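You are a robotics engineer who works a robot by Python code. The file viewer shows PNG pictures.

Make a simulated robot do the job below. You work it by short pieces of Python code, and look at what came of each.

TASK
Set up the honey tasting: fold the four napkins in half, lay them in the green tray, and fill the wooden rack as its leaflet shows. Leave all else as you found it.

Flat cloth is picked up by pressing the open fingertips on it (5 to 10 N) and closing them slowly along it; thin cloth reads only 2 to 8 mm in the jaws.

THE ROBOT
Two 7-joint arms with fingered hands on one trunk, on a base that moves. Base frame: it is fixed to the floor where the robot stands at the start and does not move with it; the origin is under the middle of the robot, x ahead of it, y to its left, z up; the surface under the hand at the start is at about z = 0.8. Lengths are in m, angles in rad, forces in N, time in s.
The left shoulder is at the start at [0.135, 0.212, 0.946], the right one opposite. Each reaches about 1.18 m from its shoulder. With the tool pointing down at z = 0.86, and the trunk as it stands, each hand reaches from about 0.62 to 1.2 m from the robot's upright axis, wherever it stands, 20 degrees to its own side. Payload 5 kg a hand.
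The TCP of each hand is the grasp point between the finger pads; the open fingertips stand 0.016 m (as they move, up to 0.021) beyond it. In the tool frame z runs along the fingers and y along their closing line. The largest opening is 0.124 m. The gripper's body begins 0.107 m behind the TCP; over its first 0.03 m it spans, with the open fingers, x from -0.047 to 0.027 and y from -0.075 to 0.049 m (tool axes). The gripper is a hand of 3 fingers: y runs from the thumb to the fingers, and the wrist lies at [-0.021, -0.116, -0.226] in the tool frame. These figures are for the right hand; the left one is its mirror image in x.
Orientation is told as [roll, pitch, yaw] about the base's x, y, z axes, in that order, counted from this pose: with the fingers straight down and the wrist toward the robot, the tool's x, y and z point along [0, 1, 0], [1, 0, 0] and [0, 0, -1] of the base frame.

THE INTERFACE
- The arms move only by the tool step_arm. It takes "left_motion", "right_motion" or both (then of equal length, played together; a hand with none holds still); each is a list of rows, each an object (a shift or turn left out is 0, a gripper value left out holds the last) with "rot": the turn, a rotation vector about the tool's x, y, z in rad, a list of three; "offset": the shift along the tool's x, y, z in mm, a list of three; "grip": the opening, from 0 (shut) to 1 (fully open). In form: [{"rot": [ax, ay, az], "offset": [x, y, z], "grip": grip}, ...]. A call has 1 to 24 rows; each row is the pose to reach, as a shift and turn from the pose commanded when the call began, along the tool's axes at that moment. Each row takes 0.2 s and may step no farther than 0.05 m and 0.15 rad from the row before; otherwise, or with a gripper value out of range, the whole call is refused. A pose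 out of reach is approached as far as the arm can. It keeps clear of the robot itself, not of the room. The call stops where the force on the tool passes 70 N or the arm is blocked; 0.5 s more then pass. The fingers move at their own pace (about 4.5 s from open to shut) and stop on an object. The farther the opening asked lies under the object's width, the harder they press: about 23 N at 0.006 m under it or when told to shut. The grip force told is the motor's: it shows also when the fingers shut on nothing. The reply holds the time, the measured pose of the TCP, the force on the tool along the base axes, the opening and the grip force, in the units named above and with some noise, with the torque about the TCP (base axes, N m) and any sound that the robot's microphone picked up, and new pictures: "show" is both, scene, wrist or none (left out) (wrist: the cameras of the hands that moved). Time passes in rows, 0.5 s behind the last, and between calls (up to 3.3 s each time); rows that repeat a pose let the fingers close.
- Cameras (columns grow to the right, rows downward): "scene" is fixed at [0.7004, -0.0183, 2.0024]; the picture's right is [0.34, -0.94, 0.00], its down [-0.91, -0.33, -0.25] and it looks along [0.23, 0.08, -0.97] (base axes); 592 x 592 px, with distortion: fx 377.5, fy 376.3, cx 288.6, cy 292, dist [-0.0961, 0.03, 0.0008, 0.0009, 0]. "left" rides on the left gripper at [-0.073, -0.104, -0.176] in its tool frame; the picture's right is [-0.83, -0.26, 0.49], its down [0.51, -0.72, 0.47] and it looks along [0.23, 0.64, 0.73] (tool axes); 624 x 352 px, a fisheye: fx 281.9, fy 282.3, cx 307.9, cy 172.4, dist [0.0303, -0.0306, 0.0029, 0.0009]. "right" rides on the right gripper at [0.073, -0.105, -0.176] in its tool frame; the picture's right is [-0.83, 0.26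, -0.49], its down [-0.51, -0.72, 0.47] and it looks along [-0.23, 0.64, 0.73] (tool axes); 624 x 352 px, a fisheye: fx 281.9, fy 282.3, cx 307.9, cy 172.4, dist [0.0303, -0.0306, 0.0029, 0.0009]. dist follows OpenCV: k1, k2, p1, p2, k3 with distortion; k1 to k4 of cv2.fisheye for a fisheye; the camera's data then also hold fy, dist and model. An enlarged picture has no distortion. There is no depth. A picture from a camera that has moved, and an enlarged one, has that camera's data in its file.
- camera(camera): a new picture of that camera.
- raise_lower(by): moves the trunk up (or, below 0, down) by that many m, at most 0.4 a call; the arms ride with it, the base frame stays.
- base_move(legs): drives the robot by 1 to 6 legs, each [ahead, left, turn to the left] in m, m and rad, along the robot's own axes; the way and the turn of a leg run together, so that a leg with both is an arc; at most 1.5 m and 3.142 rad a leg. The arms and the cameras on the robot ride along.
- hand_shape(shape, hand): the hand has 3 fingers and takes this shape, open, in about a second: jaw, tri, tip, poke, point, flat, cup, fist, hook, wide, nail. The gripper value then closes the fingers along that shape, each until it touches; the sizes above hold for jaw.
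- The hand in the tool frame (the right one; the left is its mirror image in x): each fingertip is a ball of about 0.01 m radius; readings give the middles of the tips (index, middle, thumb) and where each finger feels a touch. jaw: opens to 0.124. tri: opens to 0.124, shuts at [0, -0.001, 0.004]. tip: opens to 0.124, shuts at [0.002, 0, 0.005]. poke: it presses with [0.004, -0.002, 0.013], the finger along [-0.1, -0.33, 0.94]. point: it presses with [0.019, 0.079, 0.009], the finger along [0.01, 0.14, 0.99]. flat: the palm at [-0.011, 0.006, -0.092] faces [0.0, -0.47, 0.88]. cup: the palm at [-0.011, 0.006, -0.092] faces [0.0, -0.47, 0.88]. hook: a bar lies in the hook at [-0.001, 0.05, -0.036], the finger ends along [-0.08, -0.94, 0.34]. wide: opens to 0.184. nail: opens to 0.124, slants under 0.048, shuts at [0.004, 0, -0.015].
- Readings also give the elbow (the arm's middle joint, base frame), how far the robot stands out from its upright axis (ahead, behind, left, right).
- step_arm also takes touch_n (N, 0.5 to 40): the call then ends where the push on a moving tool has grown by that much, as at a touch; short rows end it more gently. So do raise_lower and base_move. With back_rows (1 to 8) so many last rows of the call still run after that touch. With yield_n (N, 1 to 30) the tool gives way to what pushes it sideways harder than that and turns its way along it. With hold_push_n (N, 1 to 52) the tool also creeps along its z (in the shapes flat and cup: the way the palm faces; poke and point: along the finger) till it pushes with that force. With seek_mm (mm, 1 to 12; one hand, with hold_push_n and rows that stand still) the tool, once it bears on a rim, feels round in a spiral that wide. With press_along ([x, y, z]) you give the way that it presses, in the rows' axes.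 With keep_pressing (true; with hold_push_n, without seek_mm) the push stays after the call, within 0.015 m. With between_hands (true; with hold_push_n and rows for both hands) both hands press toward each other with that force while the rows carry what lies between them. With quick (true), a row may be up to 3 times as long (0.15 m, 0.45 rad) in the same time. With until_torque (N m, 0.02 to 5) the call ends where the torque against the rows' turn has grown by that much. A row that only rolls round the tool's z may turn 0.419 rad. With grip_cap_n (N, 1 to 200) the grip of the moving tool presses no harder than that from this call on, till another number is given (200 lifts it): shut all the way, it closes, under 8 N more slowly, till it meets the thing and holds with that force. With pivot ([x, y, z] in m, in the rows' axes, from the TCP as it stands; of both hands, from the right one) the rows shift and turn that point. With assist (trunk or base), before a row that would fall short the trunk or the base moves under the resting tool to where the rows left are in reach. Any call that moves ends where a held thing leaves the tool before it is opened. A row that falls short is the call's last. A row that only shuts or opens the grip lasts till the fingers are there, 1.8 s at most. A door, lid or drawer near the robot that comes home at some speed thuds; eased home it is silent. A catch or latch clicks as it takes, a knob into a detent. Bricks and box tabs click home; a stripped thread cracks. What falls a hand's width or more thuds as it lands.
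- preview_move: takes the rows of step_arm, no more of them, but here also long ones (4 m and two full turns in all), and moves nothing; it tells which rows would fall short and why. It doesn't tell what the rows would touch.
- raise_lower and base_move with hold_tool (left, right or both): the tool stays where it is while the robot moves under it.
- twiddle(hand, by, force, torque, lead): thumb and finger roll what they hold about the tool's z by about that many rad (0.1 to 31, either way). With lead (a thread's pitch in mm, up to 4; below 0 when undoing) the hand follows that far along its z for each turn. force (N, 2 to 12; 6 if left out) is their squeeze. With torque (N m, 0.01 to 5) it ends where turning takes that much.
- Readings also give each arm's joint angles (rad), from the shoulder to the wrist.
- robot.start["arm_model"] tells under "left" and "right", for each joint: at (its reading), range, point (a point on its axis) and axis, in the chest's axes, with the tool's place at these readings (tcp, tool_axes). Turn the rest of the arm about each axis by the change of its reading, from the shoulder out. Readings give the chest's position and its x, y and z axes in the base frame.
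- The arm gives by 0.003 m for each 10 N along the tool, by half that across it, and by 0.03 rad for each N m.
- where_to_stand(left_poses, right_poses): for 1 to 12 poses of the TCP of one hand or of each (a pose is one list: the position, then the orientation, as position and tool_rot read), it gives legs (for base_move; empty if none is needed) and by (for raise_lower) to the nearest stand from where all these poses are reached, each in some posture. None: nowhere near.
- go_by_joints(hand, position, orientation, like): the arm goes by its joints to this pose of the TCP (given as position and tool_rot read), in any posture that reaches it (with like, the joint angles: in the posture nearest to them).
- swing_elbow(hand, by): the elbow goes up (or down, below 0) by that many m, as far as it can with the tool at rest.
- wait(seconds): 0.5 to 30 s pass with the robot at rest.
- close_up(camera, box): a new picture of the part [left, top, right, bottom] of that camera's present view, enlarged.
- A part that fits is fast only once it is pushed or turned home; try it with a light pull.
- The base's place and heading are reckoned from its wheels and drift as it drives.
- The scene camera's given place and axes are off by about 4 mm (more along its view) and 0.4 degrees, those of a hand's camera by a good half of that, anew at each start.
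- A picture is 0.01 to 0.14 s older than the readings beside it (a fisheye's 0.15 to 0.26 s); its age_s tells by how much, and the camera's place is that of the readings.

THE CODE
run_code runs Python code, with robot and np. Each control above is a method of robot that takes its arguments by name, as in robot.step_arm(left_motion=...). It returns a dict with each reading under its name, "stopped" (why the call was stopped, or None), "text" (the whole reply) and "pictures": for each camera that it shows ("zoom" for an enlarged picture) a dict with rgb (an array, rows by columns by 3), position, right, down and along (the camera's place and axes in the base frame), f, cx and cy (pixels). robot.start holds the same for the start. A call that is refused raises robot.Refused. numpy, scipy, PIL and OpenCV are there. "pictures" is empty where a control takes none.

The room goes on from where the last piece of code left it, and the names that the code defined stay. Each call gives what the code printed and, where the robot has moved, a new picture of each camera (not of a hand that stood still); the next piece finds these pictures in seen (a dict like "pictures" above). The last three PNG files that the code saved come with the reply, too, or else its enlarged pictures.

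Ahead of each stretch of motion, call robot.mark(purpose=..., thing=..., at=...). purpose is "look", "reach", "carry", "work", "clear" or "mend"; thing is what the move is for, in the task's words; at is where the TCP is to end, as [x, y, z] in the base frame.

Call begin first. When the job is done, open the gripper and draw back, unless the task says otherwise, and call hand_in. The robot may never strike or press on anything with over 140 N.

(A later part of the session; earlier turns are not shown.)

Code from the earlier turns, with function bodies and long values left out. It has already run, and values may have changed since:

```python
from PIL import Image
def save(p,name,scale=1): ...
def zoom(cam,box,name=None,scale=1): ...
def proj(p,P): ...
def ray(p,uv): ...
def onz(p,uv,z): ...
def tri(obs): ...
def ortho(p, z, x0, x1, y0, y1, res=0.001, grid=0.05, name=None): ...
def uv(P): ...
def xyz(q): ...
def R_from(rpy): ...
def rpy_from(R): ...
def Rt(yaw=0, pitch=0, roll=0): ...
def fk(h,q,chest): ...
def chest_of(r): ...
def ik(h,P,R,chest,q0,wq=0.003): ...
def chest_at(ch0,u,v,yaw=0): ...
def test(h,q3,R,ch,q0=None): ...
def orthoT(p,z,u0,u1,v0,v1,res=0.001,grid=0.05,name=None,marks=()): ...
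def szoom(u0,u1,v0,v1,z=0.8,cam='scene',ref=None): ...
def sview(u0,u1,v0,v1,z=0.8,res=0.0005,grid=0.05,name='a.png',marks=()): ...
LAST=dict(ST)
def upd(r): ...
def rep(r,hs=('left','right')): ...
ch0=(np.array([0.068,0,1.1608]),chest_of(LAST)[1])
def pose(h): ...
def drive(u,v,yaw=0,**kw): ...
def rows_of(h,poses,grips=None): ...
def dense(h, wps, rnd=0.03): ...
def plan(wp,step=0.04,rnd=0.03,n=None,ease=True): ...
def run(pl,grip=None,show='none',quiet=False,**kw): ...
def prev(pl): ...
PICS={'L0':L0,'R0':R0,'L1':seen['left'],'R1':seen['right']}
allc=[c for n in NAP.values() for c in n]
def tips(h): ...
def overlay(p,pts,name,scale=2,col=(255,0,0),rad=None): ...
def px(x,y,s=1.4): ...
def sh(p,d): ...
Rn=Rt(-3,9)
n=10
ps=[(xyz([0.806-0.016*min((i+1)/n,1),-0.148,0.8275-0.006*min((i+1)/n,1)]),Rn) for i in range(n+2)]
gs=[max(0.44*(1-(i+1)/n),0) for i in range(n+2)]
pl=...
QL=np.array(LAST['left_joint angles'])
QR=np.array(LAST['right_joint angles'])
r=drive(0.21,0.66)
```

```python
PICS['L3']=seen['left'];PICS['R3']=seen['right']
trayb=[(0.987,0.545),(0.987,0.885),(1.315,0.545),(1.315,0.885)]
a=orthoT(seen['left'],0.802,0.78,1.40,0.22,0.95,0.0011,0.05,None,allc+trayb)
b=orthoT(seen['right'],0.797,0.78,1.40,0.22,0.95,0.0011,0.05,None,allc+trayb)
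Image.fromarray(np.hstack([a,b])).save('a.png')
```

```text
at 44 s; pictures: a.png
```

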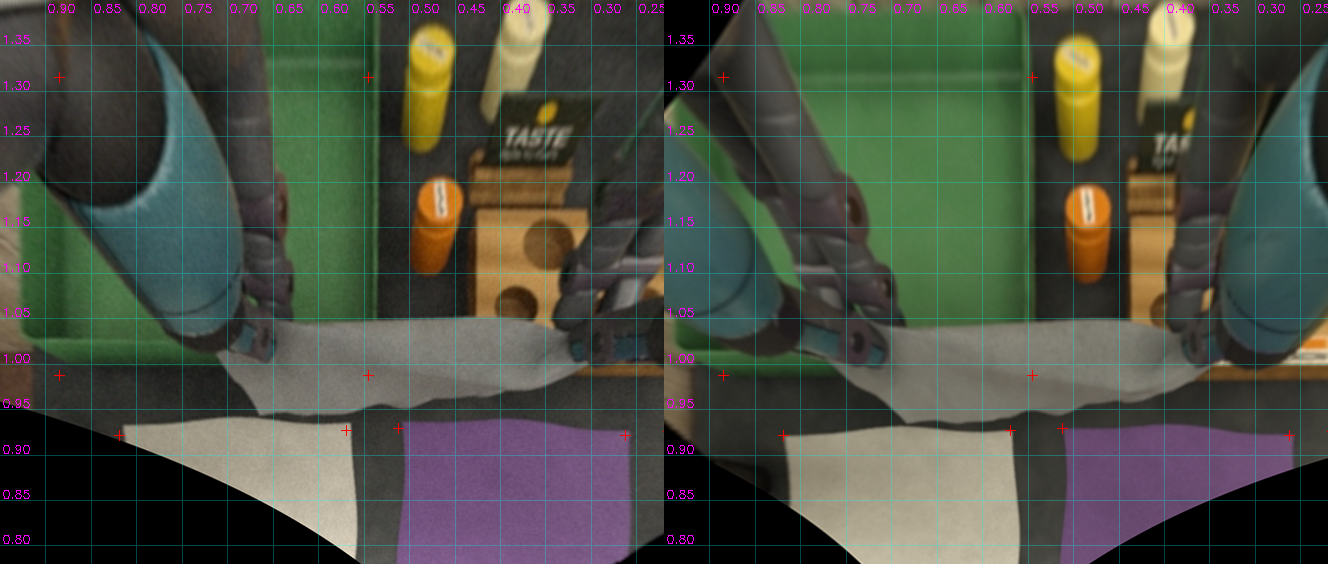

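```python
OFFL=np.array([0.008,-0.005,0.003]); OFFR=np.array([0.0,-0.002,-0.002])
def two(wps,sep,yl=-7,yr=4):
    # wps: (u,v,z,pitch) of the middle between the hands, in the scene's frame; sep as reckoned
    o=(OFFL+OFFR)/2
    return {'left':[([u+OFFL[0],v+o[1]+sep/2,z+OFFL[2]],Rt(yl,p)) for u,v,z,p in wps],
            'right':[([u+OFFR[0],v+o[1]-sep/2,z+OFFR[2]],Rt(yr,p)) for u,v,z,p in wps]}
pl=plan(two([(0.97,0.68,1.01,0),(1.15,0.715,1.0,-5),(1.27,0.715,0.955,-10)],0.176),step=0.032,rnd=0.05)
print(len(pl['left'])); r=prev(pl)
if 'every row is in reach' in r['text']:
    r=run(pl,show='both')
    z2=zoom('scene',[160,100,320,260],'a.png',1.4); z1=zoom('right',[60,70,340,300],'b.png',1.4)
```

```text
18
every row is in reach
left fingertips at the last pose, as now bent (base frame): [[1.444, 0.426, 0.954], [1.45, 0.45, 0.955], [1.433, 0.439, 0.953]]
right fingertips at the last pose, as now bent (base frame): [[1.401, 0.272, 0.952], [1.394, 0.25, 0.952], [1.383, 0.268, 0.951]]
t 48.6 stopped None
left uvz [1.2769 0.7995 0.9585] rpy [ 0.2 -9.9 -6.8] F [-0.1, -1.4, -0.1] open 0.0 gf 23.0 elbow [0.74 1.01 1.04] q [ 1.85  0.38 -0.9   1.06  0.73 -1.13  0.4 ]
right uvz [1.2693 0.6232 0.9535] rpy [  0.1 -10.    4.1] F [-0.2, 0.7, 0.3] open 0.0026 gf 23.4 elbow [0.76 0.33 1.14] q [ 2.13  0.31 -1.52  1.03 -2.17  0.97 -2.33]
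{"left joints allow a turn about the tool's z of": [1.047, -1.047], "right joints allow a turn about the tool's z of": [1.222, -0.349]}
at 50 s; pictures: scene, right, left, a.png, b.png
```

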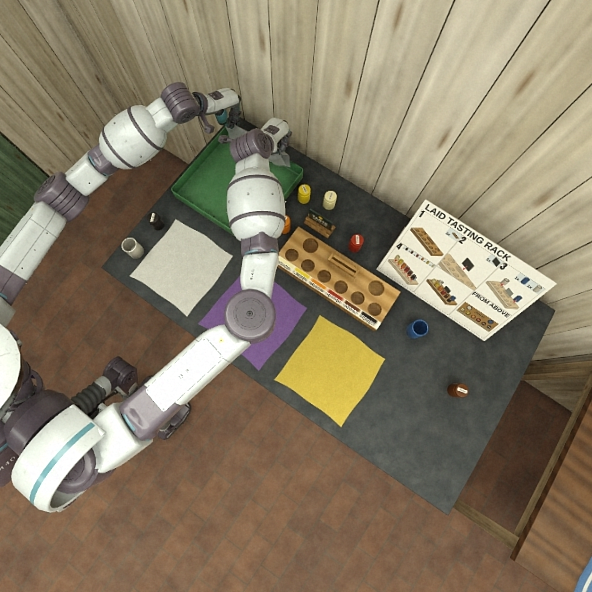

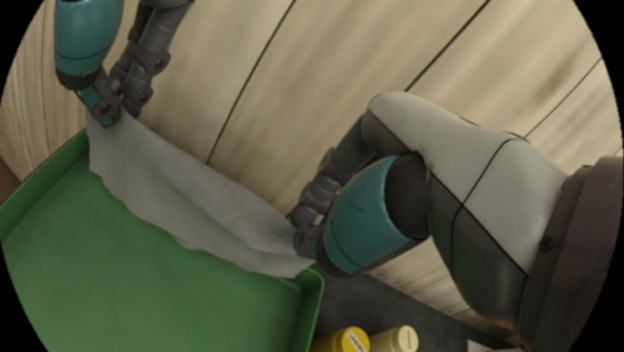

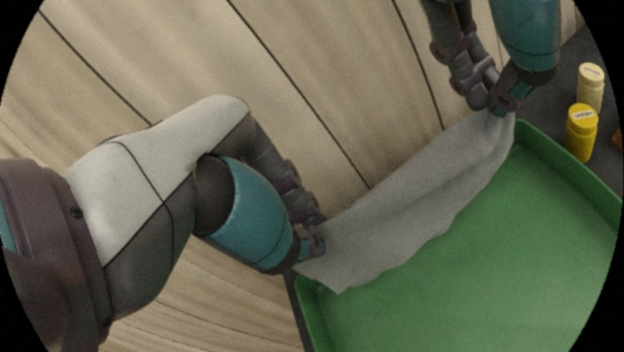

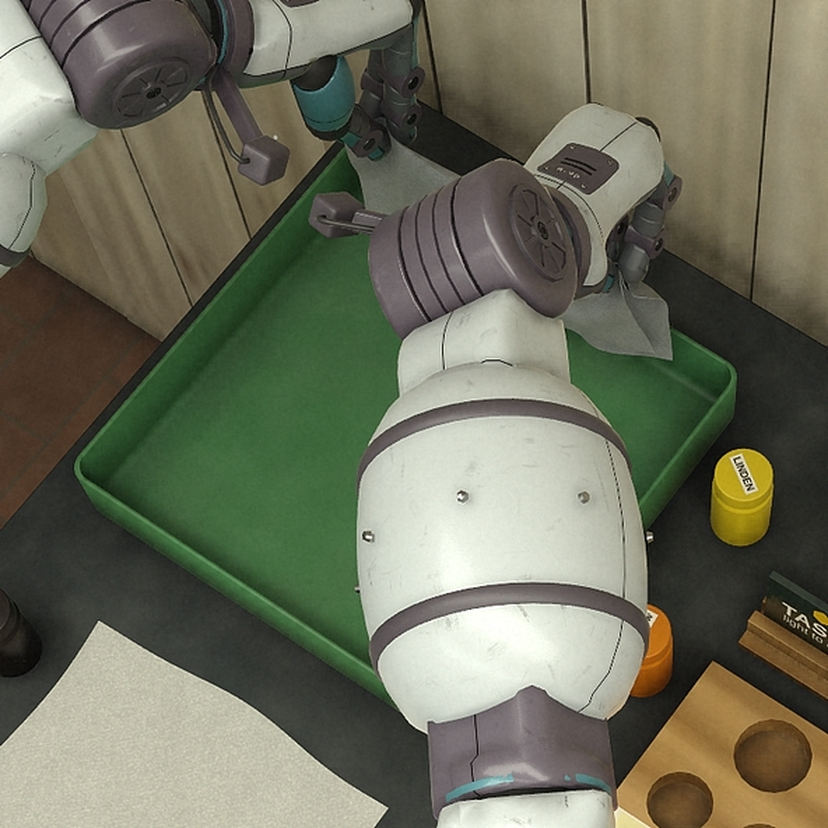

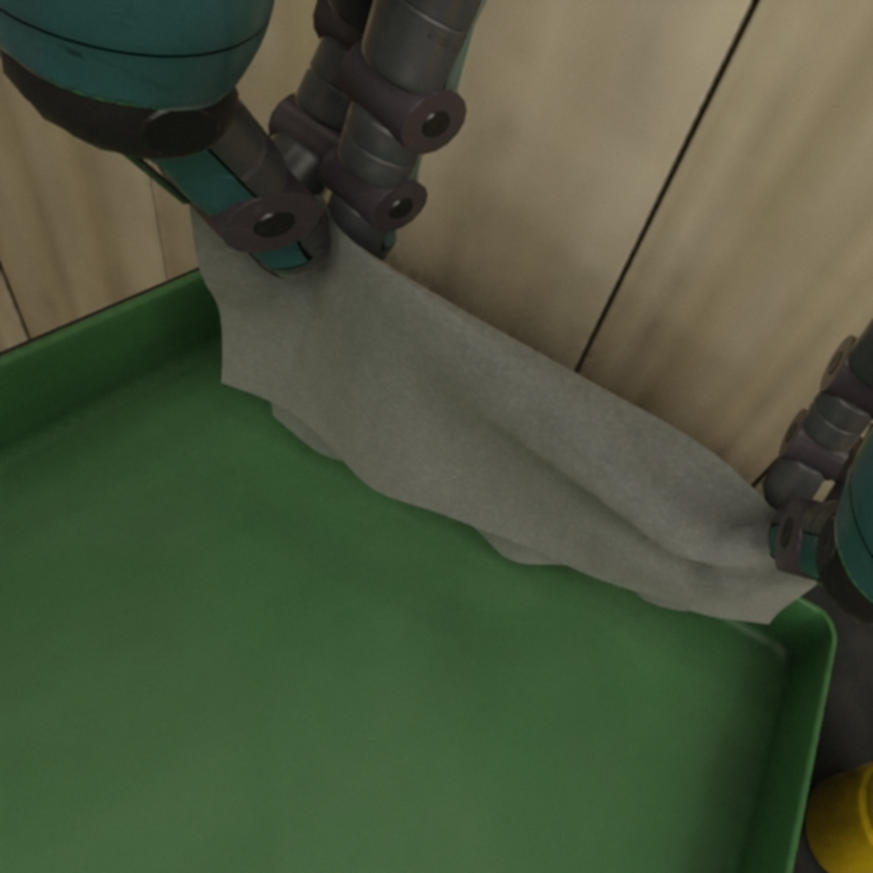

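```python
pl=plan(two([(1.27,0.715,0.93,-13),(1.235,0.715,0.893,-18),(1.20,0.715,0.865,-22),(1.16,0.715,0.826,-24)],0.176),n=16,rnd=0.012)
r=prev(pl)
if 'every row is in reach' in r['text']:
    r=run(pl,show='both')
    z2=zoom('scene',[160,100,320,260],'a.png',1.4); z1=zoom('right',[60,40,340,300],'b.png',1.4)
```

```text
every row is in reach
left fingertips at the last pose, as now bent (base frame): [[1.34, 0.454, 0.826], [1.346, 0.478, 0.825], [1.33, 0.467, 0.821]]
right fingertips at the last pose, as now bent (base frame): [[1.296, 0.301, 0.825], [1.289, 0.279, 0.825], [1.279, 0.297, 0.82]]
t 53.2 stopped None
left uvz [1.1694 0.7989 0.8294] rpy [ -0.1 -24.1  -7.2] F [0.5, -2.1, -0.2] open 0.0 gf 22.9 elbow [0.63 1.11 0.91] q [ 1.46  0.61 -0.88  1.58  0.35 -0.93  0.76]
right uvz [1.1598 0.6238 0.8243] rpy [  0.  -23.8   4. ] F [0.0, -0.7, 0.2] open 0.0026 gf 22.7 elbow [0.72 0.23 1.05] q [ 1.91  0.52 -1.58  1.56 -2.82  0.99 -1.76]
{"left joints allow a turn about the tool's z of": [3.316, -1.571], "right joints allow a turn about the tool's z of": [5.76, -0.873]}
at 53 s; pictures: scene, right, left, a.png, b.png
```

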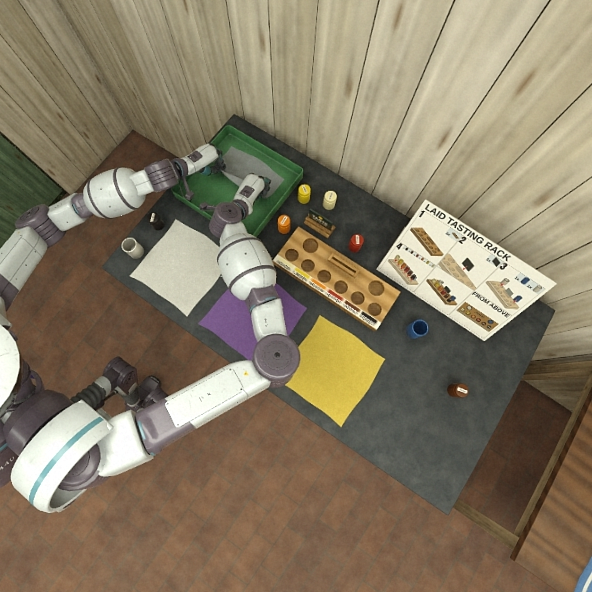

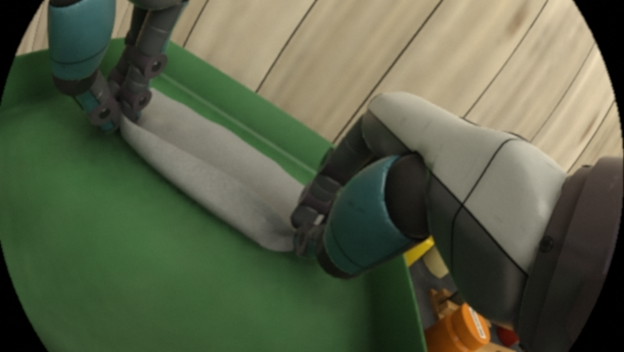

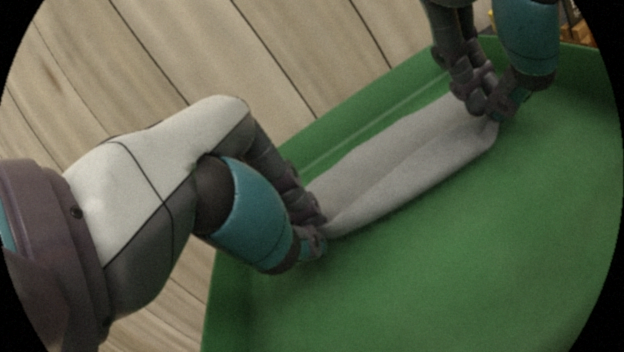

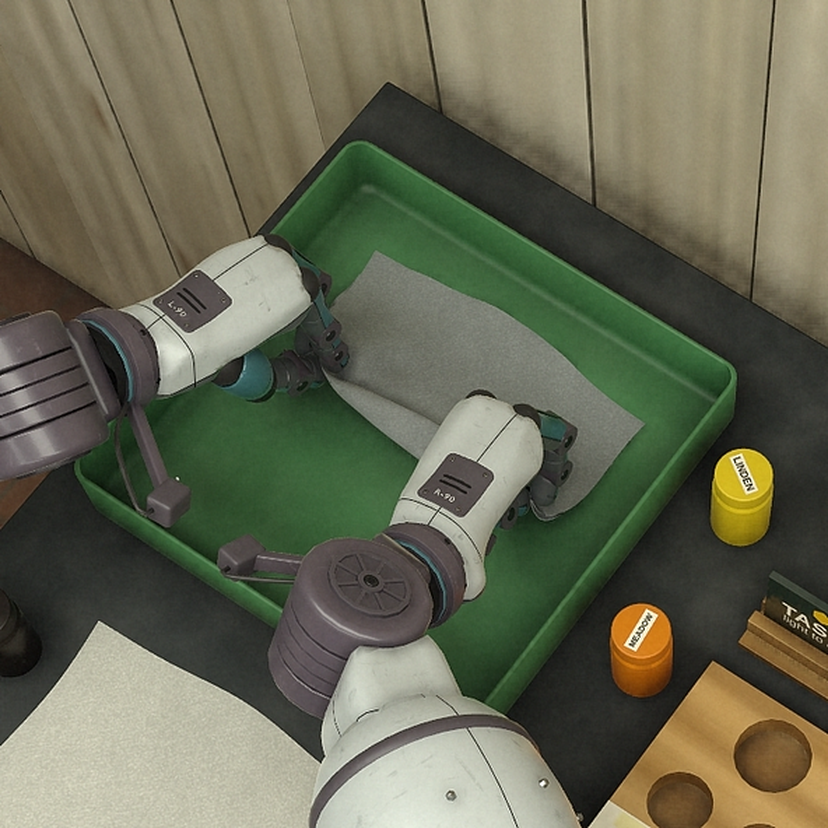

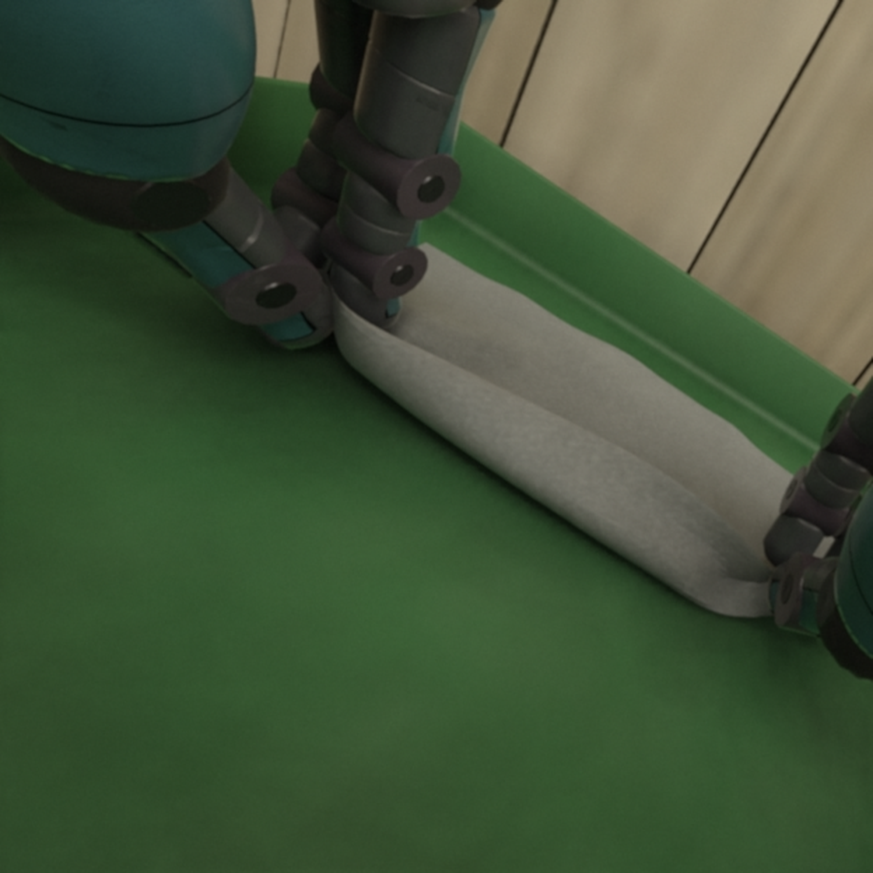

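```python
robot.mark(purpose='clear',thing='grey napkin',at=list(xyz([1.08,0.715,0.92])))
def two_rows(wps,sep,yl=-7,yr=4):
    d=two(wps,sep,yl,yr); return {h:[(xyz(p),R) for p,R in d[h]] for h in d}
w=[(1.158,0.715,0.827,-22),(1.155,0.715,0.828,-19),(1.152,0.715,0.829,-16),(1.149,0.715,0.829,-13),(1.145,0.715,0.829,-11),(1.14,0.715,0.829,-10),
   (1.132,0.715,0.829,-10),(1.122,0.715,0.829,-10),(1.11,0.715,0.831,-10),(1.098,0.715,0.84,-10),(1.088,0.715,0.86,-8),(1.08,0.715,0.89,-6),(1.07,0.715,0.92,-4),(1.06,0.715,0.935,-3)]
pl=two_rows(w,0.176)
r=prev(pl)
if 'every row is in reach' in r['text']:
    r=run(pl,grip=0.28,show='both')
    z2=zoom('scene',[160,100,320,260],'a.png',1.4); z1=zoom('right',[60,0,340,280],'b.png',1.4)
```

```text
every row is in reach
left fingertips at the last pose, as now bent (base frame): [[1.241, 0.482, 0.933], [1.247, 0.506, 0.934], [1.23, 0.496, 0.933]]
right fingertips at the last pose, as now bent (base frame): [[1.198, 0.328, 0.929], [1.192, 0.305, 0.93], [1.181, 0.324, 0.93]]
t 56.6 stopped None
left uvz [1.0675 0.8    0.9371] rpy [ 0.  -3.1 -7.2] F [0.5, -0.6, -0.6] open 0.0354 gf 0.0 elbow [0.66 1.13 0.98] q [ 1.66  0.65 -0.87  1.75  0.77 -1.46  0.68]
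right uvz [1.0604 0.624  0.9322] rpy [ 0.  -3.3  3.8] F [-0.6, -0.2, 0.2] open 0.0348 gf 0.2 elbow [0.72 0.21 1.14] q [ 2.12  0.57 -1.53  1.72 -2.22  1.28 -1.98]
{"left joints allow a turn about the tool's z of": [3.491, -2.443], "right joints allow a turn about the tool's z of": [5.411, -0.698]}
at 57 s; pictures: scene, right, left, a.png, b.png
```

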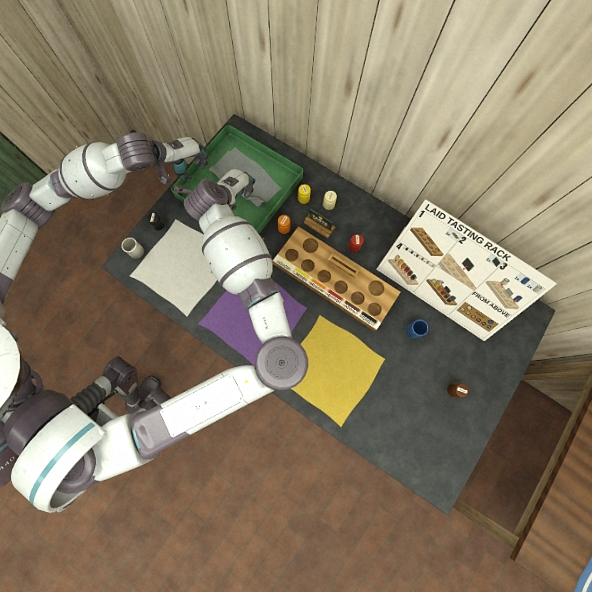

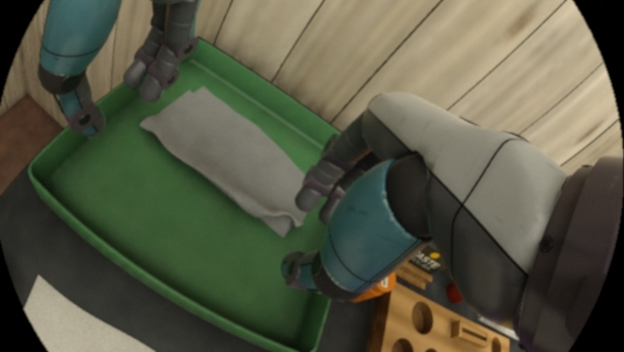

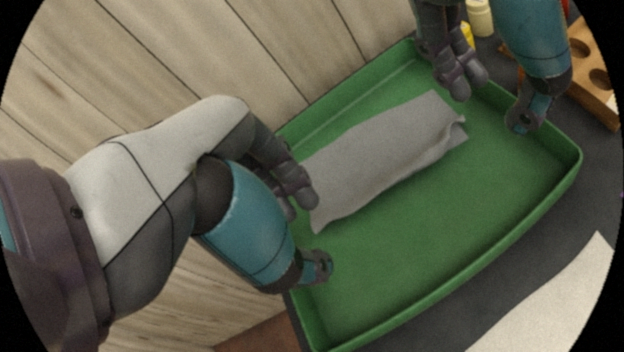

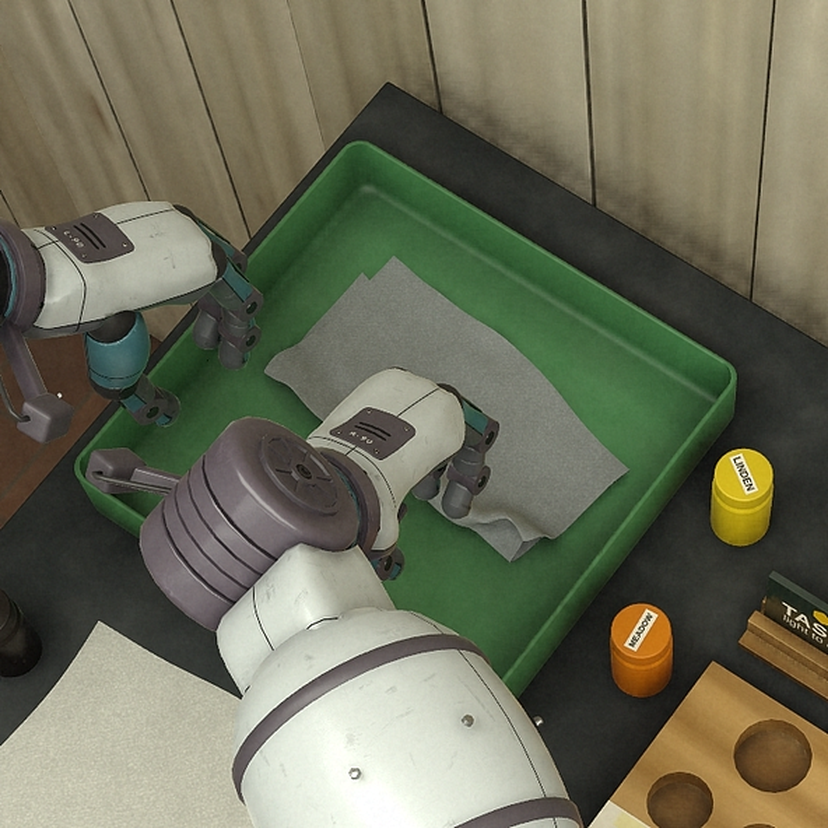

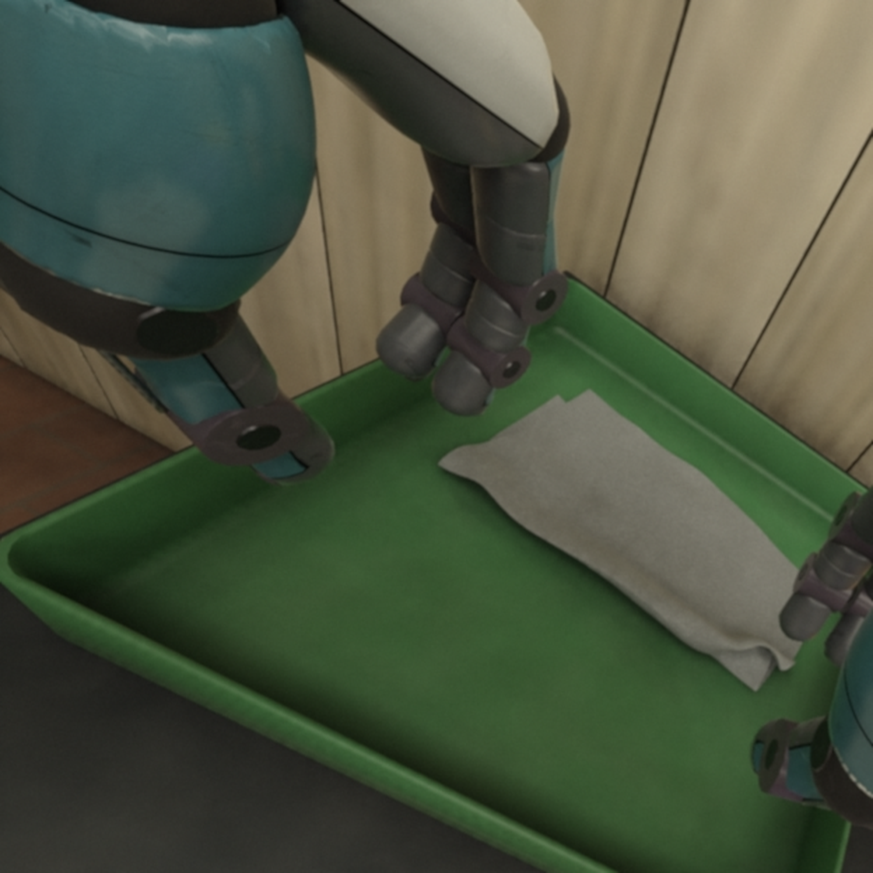

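```python
zl=zoom('left',[290,60,500,270]); zr=zoom('right',[120,60,330,270])
a=orthoT(zl,0.808,1.05,1.33,0.53,0.89,0.0005,0.05,None)
b=orthoT(zr,0.803,1.05,1.33,0.53,0.89,0.0005,0.05,None)
Image.fromarray(np.hstack([a,b])).save('a.png')
save(zoom('left',[410,85,490,165]),'b.png',1.2)
save(zoom('scene',[235,180,285,230]),'c.png',1.2)
```

```text
at 57 s; pictures: a.png, b.png, c.png
```

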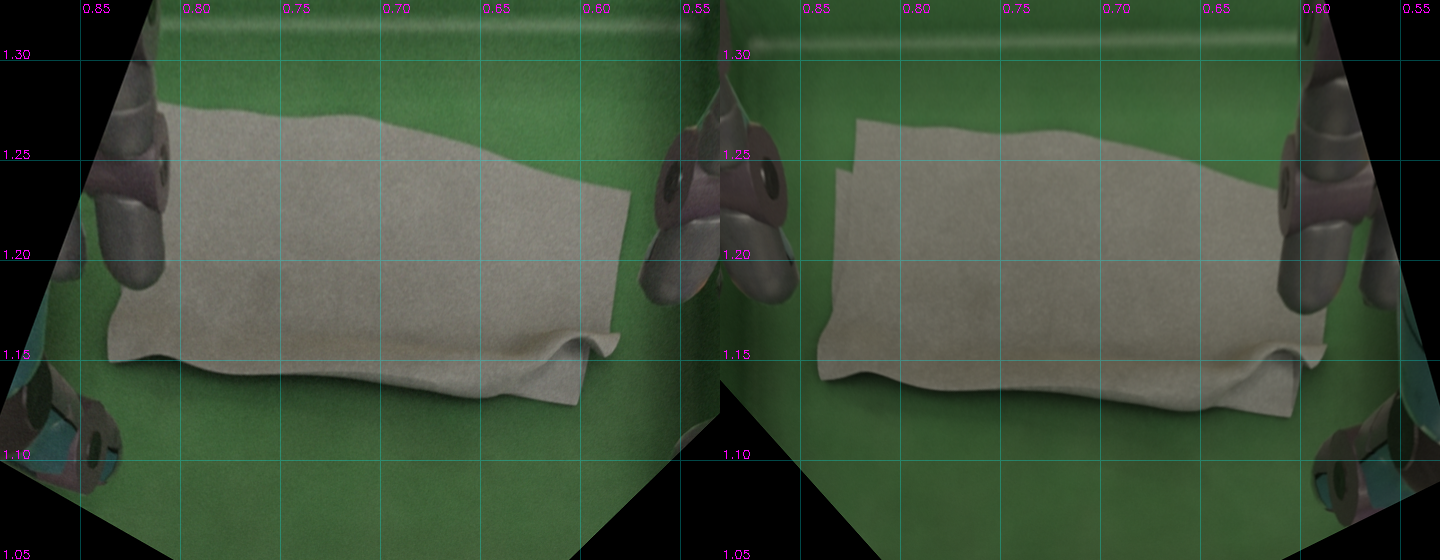

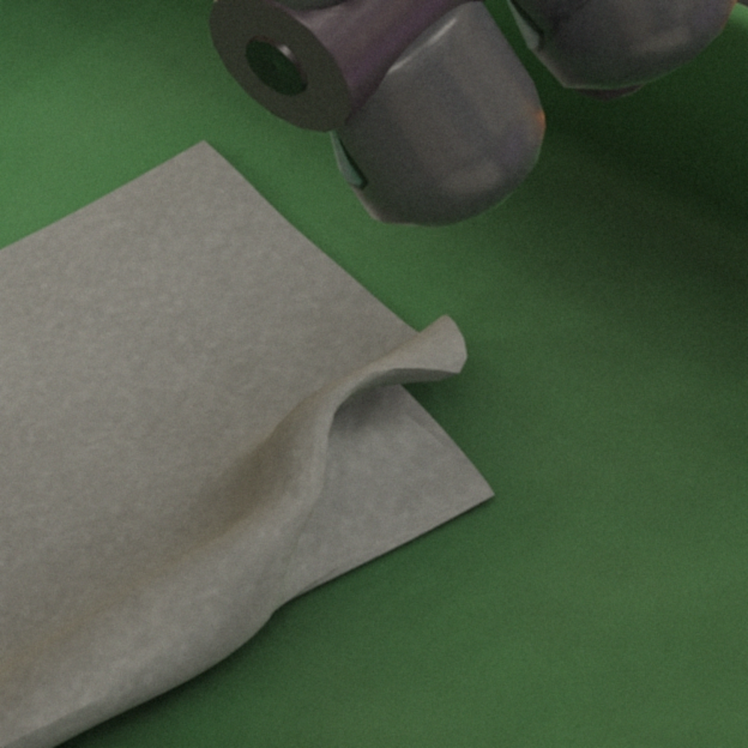

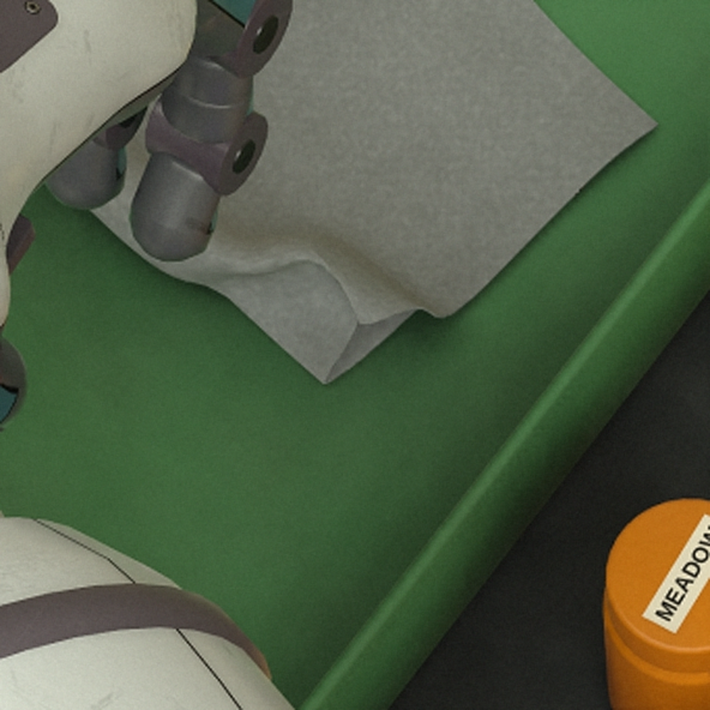

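```python
robot.mark(purpose='reach',thing='white napkin',at=list(xyz([0.80,0.69,0.815])))
pl=plan({'left':[([0.90,0.785,0.94],Rt(-2)),([0.803,0.779,0.90],Rt(0)),([0.803,0.779,0.838],Rt(0))],
         'right':[([0.90,0.603,0.935],Rt(4)),([0.801,0.595,0.895],Rt(4)),([0.801,0.595,0.833],Rt(4))]},step=0.032,rnd=0.03)
print(len(pl['left'])); r=prev(pl)
def napcheck(u0,u1,v0,v1,name='a.png'):
    tp=np.r_[tips('left'),tips('right')]
    mk=[tuple(a[:2])+(0.01,) for a in uv(tp)]
    zl=zoom('left',[230,50,624,352]); zr=zoom('right',[0,50,394,352])
    a=orthoT(zl,0.803,u0,u1,v0,v1,0.00055,0.05,None,mk+allc)
    b=orthoT(zr,0.797,u0,u1,v0,v1,0.00055,0.05,None,mk+allc)
    Image.fromarray(np.hstack([a,b])).save(name)
if 'every row is in reach' in r['text']:
    r=run(pl,grip=0.5,show='none')
    napcheck(0.64,0.98,0.52,0.89)
```

```text
13
every row is in reach
left fingertips at the last pose, as now bent (base frame): [[1.003, 0.525, 0.835], [1.01, 0.548, 0.834], [0.951, 0.547, 0.835]]
right fingertips at the last pose, as now bent (base frame): [[0.957, 0.366, 0.829], [0.952, 0.342, 0.829], [0.901, 0.368, 0.831]]
t 59.6 stopped None
left uvz [0.8033 0.7785 0.839 ] rpy [0.  0.  0.1] F [0.2, -0.2, 0.1] open 0.0594 gf 0.1 elbow [0.55 1.2  0.92] q [ 1.36  0.84 -0.94  2.4   0.59 -1.71  1.17]
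right uvz [0.8004 0.5943 0.8338] rpy [-0.1  0.1  3.8] F [-0.2, 0.0, -0.1] open 0.0597 gf 0.1 elbow [0.65 0.12 1.09] q [ 1.99  0.78 -1.64  2.35 -2.43  1.49 -1.59]
{"left joints allow a turn about the tool's z of": [4.363, -1.396], "right joints allow a turn about the tool's z of": [0.873, -1.047]}
at 60 s; pictures: scene, right, left, a.png
```

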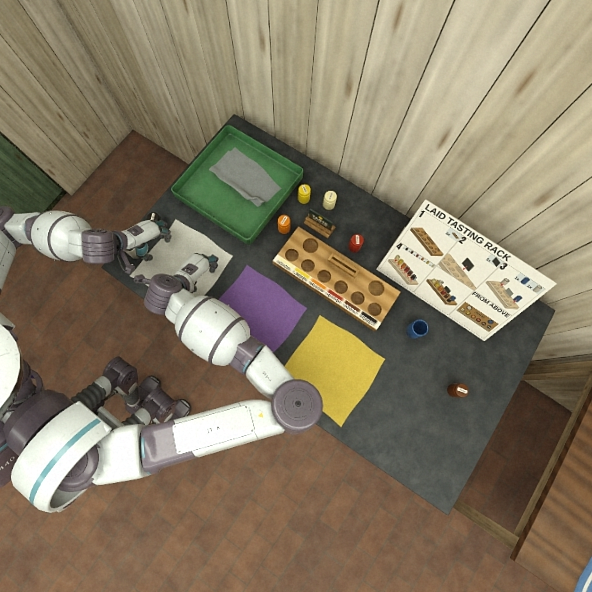

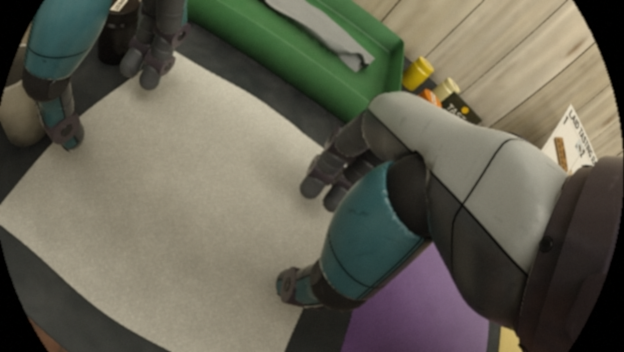

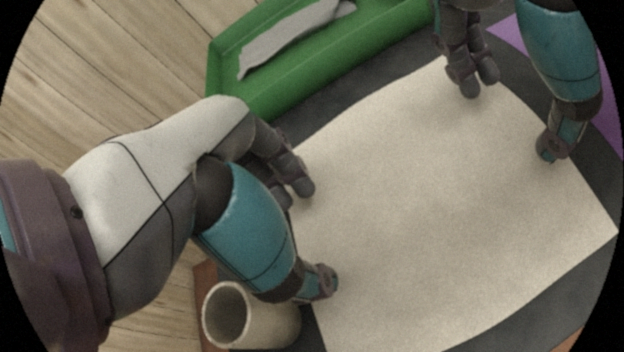

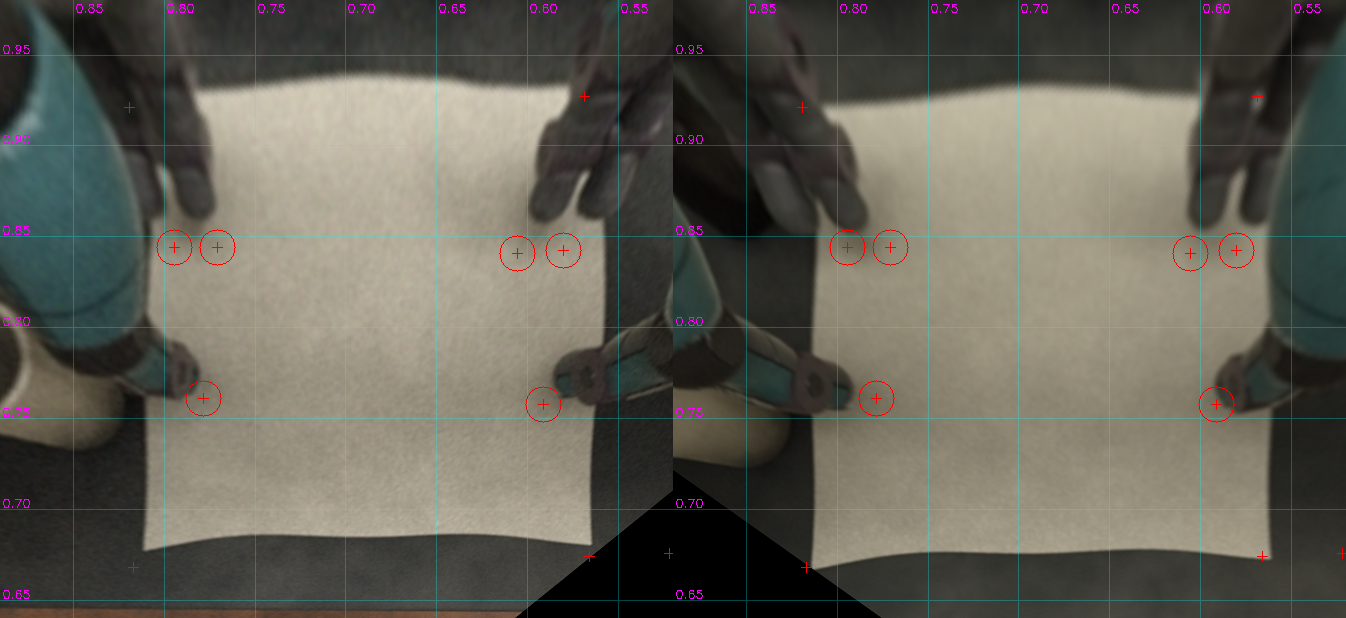

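```python
def share(r):
    out={}
    for h in('left','right'):
        F=uv(r[h+'_wrist_force']); T=uv(r[h+'_wrist_torque'])
        tv=T[1]+0.016*F[0]; Ft=(tv+0.042*F[2])/0.09
        print(h,'Fz %.1f thumb %.1f'%(F[2],Ft),'T',np.round(T,2),r.get(h+'_touch')); out[h]=(F[2],Ft)
    return out
def press(pL,pR,RL,RR,N=9):
    n=9; ps={}
    for h,p,R in(('left',pL,RL),('right',pR,RR)):
        P0,_=pose(h); ps[h]=[(P0+(xyz(p)-P0)*t,R) for t in(0.4,0.8,1)]
    run(ps,quiet=True)
    r=upd(robot.step_arm(left_motion=[{'offset':[0,0,0]}]*6,right_motion=[{'offset':[0,0,0]}]*6,hold_push_n=N)); rep(r); share(r); return r
r=press([0.806,0.7785,0.8235],[0.8015,0.5945,0.818],Rt(0,-0.3),Rt(4,-0.1))
```

```text
t 62.1 stopped None
left uvz [0.8056 0.7792 0.8176] rpy [ 0.1 -0.4  0.2] F [-0.2, 1.0, 8.1] open 0.0615 gf 0.1 elbow [0.54 1.2  0.92] q [ 1.33  0.84 -0.95  2.38  0.54 -1.67  1.17]
right uvz [0.8018 0.5943 0.8136] rpy [0.  0.1 4.4] F [0.8, 0.9, 9.3] open 0.0621 gf 0.1 elbow [0.65 0.12 1.08] q [ 1.96  0.78 -1.66  2.34 -2.47  1.47 -1.6 ]
{'left_mean force': [0.55, -0.24, 6.26], 'left_touch': [[-0.0145, 0.0429, 0.0158], None, None], 'right_mean force': [0.39, 0.46, 6.31], "left joints allow a turn about the tool's z of": [4.363, -1.396], "right joints allow a turn about the tool's z of": [0.873, -1.047]}
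left Fz 8.1 thumb 0.9 T [ 0.15 -0.25  0.08] [[-0.0145, 0.0429, 0.0158], None, None]
right Fz 9.3 thumb 7.5 T [-0.02  0.27 -0.02] None
at 62 s; pictures: scene, right, left
```

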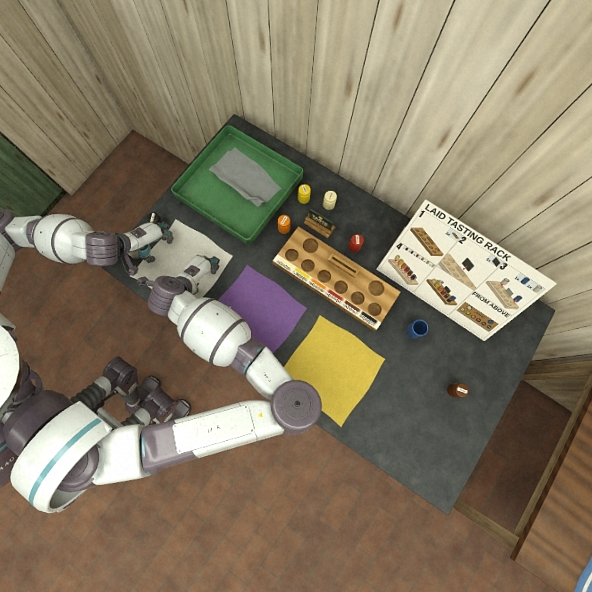

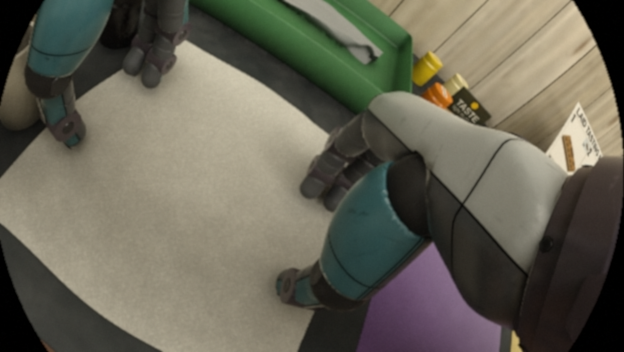

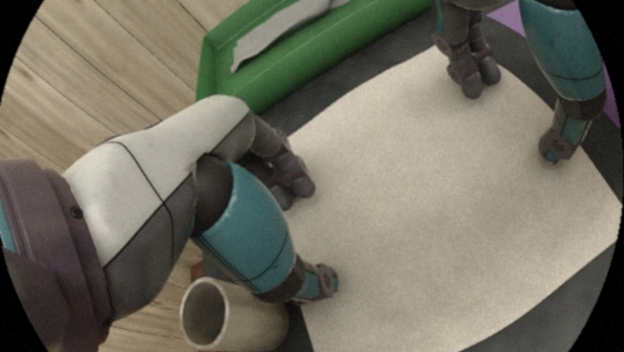

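```python
robot.mark(purpose='work',thing='white napkin',at=list(xyz([0.803,0.687,0.815])))
def pinch(dl,dr,N=9):
    a,b=np.radians(dl),np.radians(dr)
    L=[{'rot':[a,0,0]}]*2+[{'rot':[a,0,0],'grip':0.0}]*6
    Rr_=[{'rot':[b,0,0]}]*2+[{'rot':[b,0,0],'grip':0.0}]*6
    r=upd(robot.step_arm(left_motion=L,right_motion=Rr_,hold_push_n=N)); rep(r); print(r['left_fingertips'],r['right_fingertips']); return r
r=pinch(-0.9,0.0)
save(zoom('left',[250,30,560,340]),'a.png',1.3); save(zoom('right',[50,30,360,340]),'b.png',1.3)
```

```text
t 67.1 stopped None
left uvz [0.8045 0.7765 0.8164] rpy [-0.1 -1.1  0.2] F [-2.8, -2.3, 9.5] open 0.0003 gf 22.8 elbow [0.54 1.2  0.91] q [ 1.32  0.84 -0.96  2.38  0.52 -1.67  1.18]
right uvz [0.8019 0.5935 0.8118] rpy [ 0.  -0.1  4.2] F [0.6, -2.8, 9.7] open 0.0 gf 22.6 elbow [0.65 0.12 1.08] q [ 1.95  0.78 -1.66  2.34 -2.48  1.47 -1.59]
{'left_mean force': [-0.56, -0.99, 8.81], 'right_mean force': [0.67, -0.76, 8.47], "left joints allow a turn about the tool's z of": [4.363, -1.396], "right joints allow a turn about the tool's z of": [5.061, -1.047]}
[[-0.0062, -0.0017, 0.0029], [0.0141, -0.005, 0.0014], [0.0006, -0.0143, 0.0003]] [[0.0102, 0.0002, 0.0024], [-0.0153, -0.0032, 0.0026], [-0.0011, -0.0109, 0.0013]]
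at 67 s; pictures: scene, right, left, a.png, b.png
```

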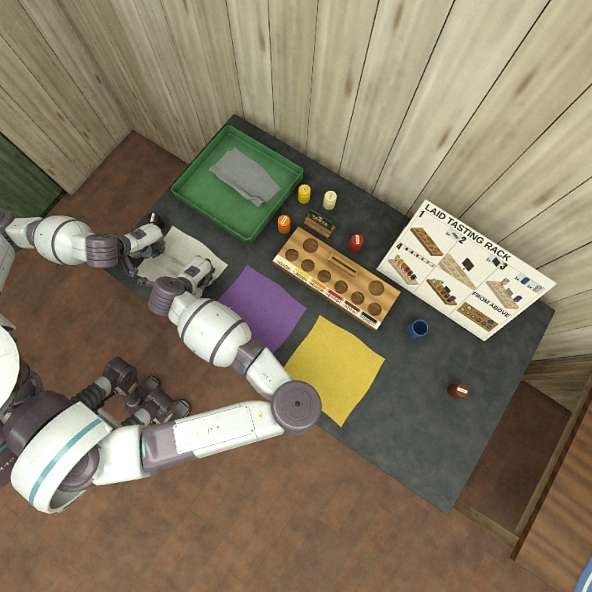

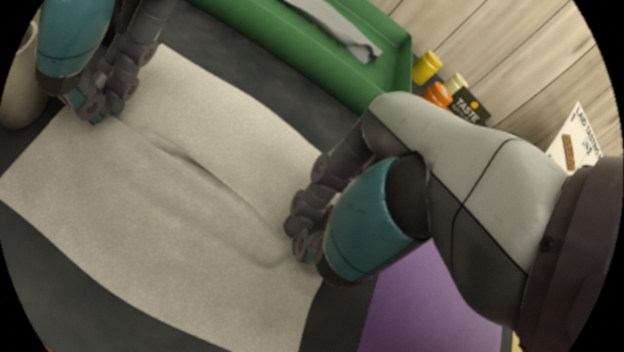

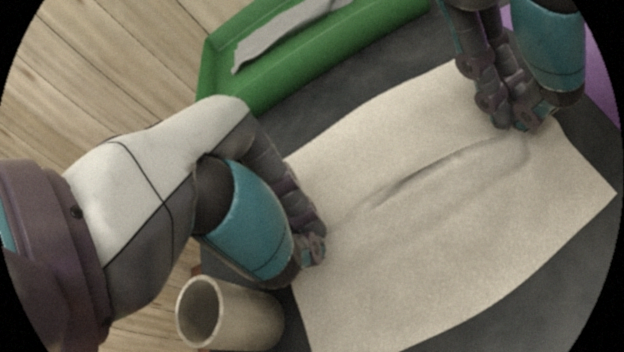

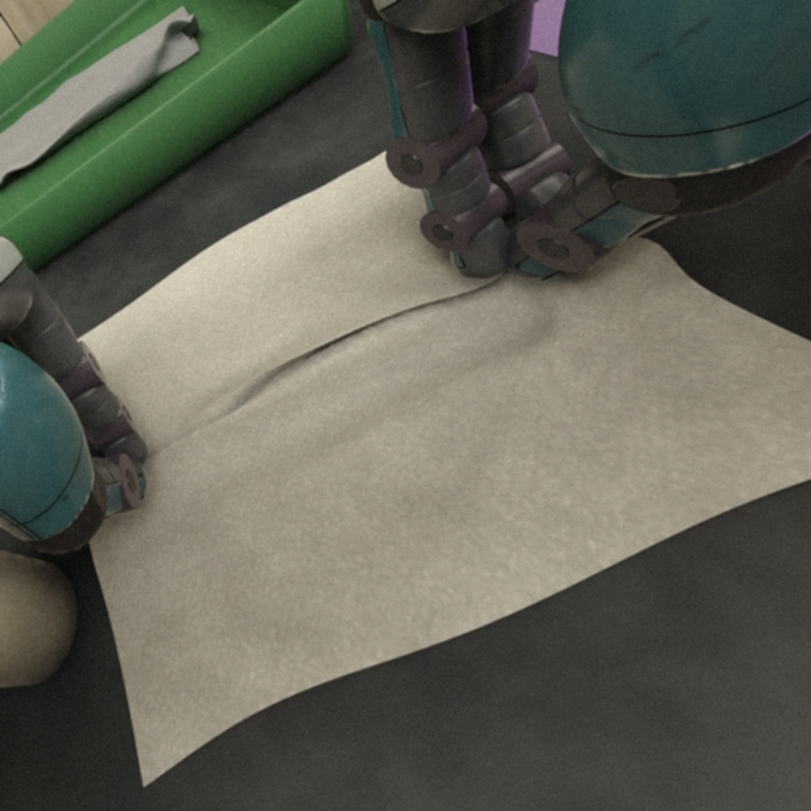

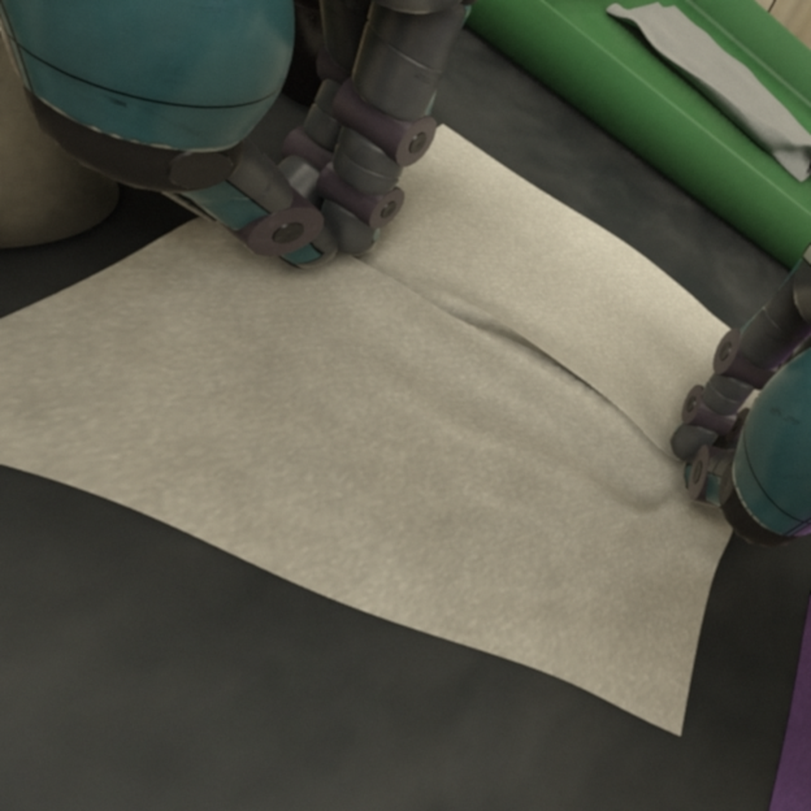

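```python
pl=plan({'left':[([0.8045,0.7775,0.85],Rt(0))],'right':[([0.802,0.594,0.845],Rt(4))]},n=5)
r=run(pl)
print(r['left_fingertips'],r['right_fingertips'])
save(zoom('left',[250,30,560,340]),'a.png',1.3); save(zoom('right',[50,30,360,340]),'b.png',1.3)
```

```text
t 68.1 stopped stopped in row 4 (left hand): the held thing left the tool; the commanded pose is now the measured one
left uvz [0.8053 0.7792 0.8343] rpy [ 0.1 -0.3 -0.3] F [0.0, -0.1, -0.1] open 0.0003 gf 23.6 elbow [0.55 1.2  0.92] q [ 1.35  0.84 -0.93  2.39  0.57 -1.7   1.16]
right uvz [0.8023 0.5946 0.8291] rpy [-0.1  0.   4.4] F [-0.5, -0.2, 0.0] open 0.0 gf 22.6 elbow [0.65 0.12 1.08] q [ 1.97  0.78 -1.64  2.35 -2.44  1.48 -1.6 ]
{"left joints allow a turn about the tool's z of": [4.363, -1.396], "right joints allow a turn about the tool's z of": [0.873, -1.047], 'stopped in row 4 (left hand)': 'the held thing left the tool; the commanded pose is now the measured one'}
[[-0.0072, -0.0017, 0.0033], [0.013, -0.0047, 0.0013], [0.0006, -0.0143, 0.0003]] [[0.0102, 0.0002, 0.0024], [-0.0153, -0.0032, 0.0026], [-0.0003, -0.0092, 0.0005]]
at 68 s; pictures: scene, right, left, a.png, b.png
```

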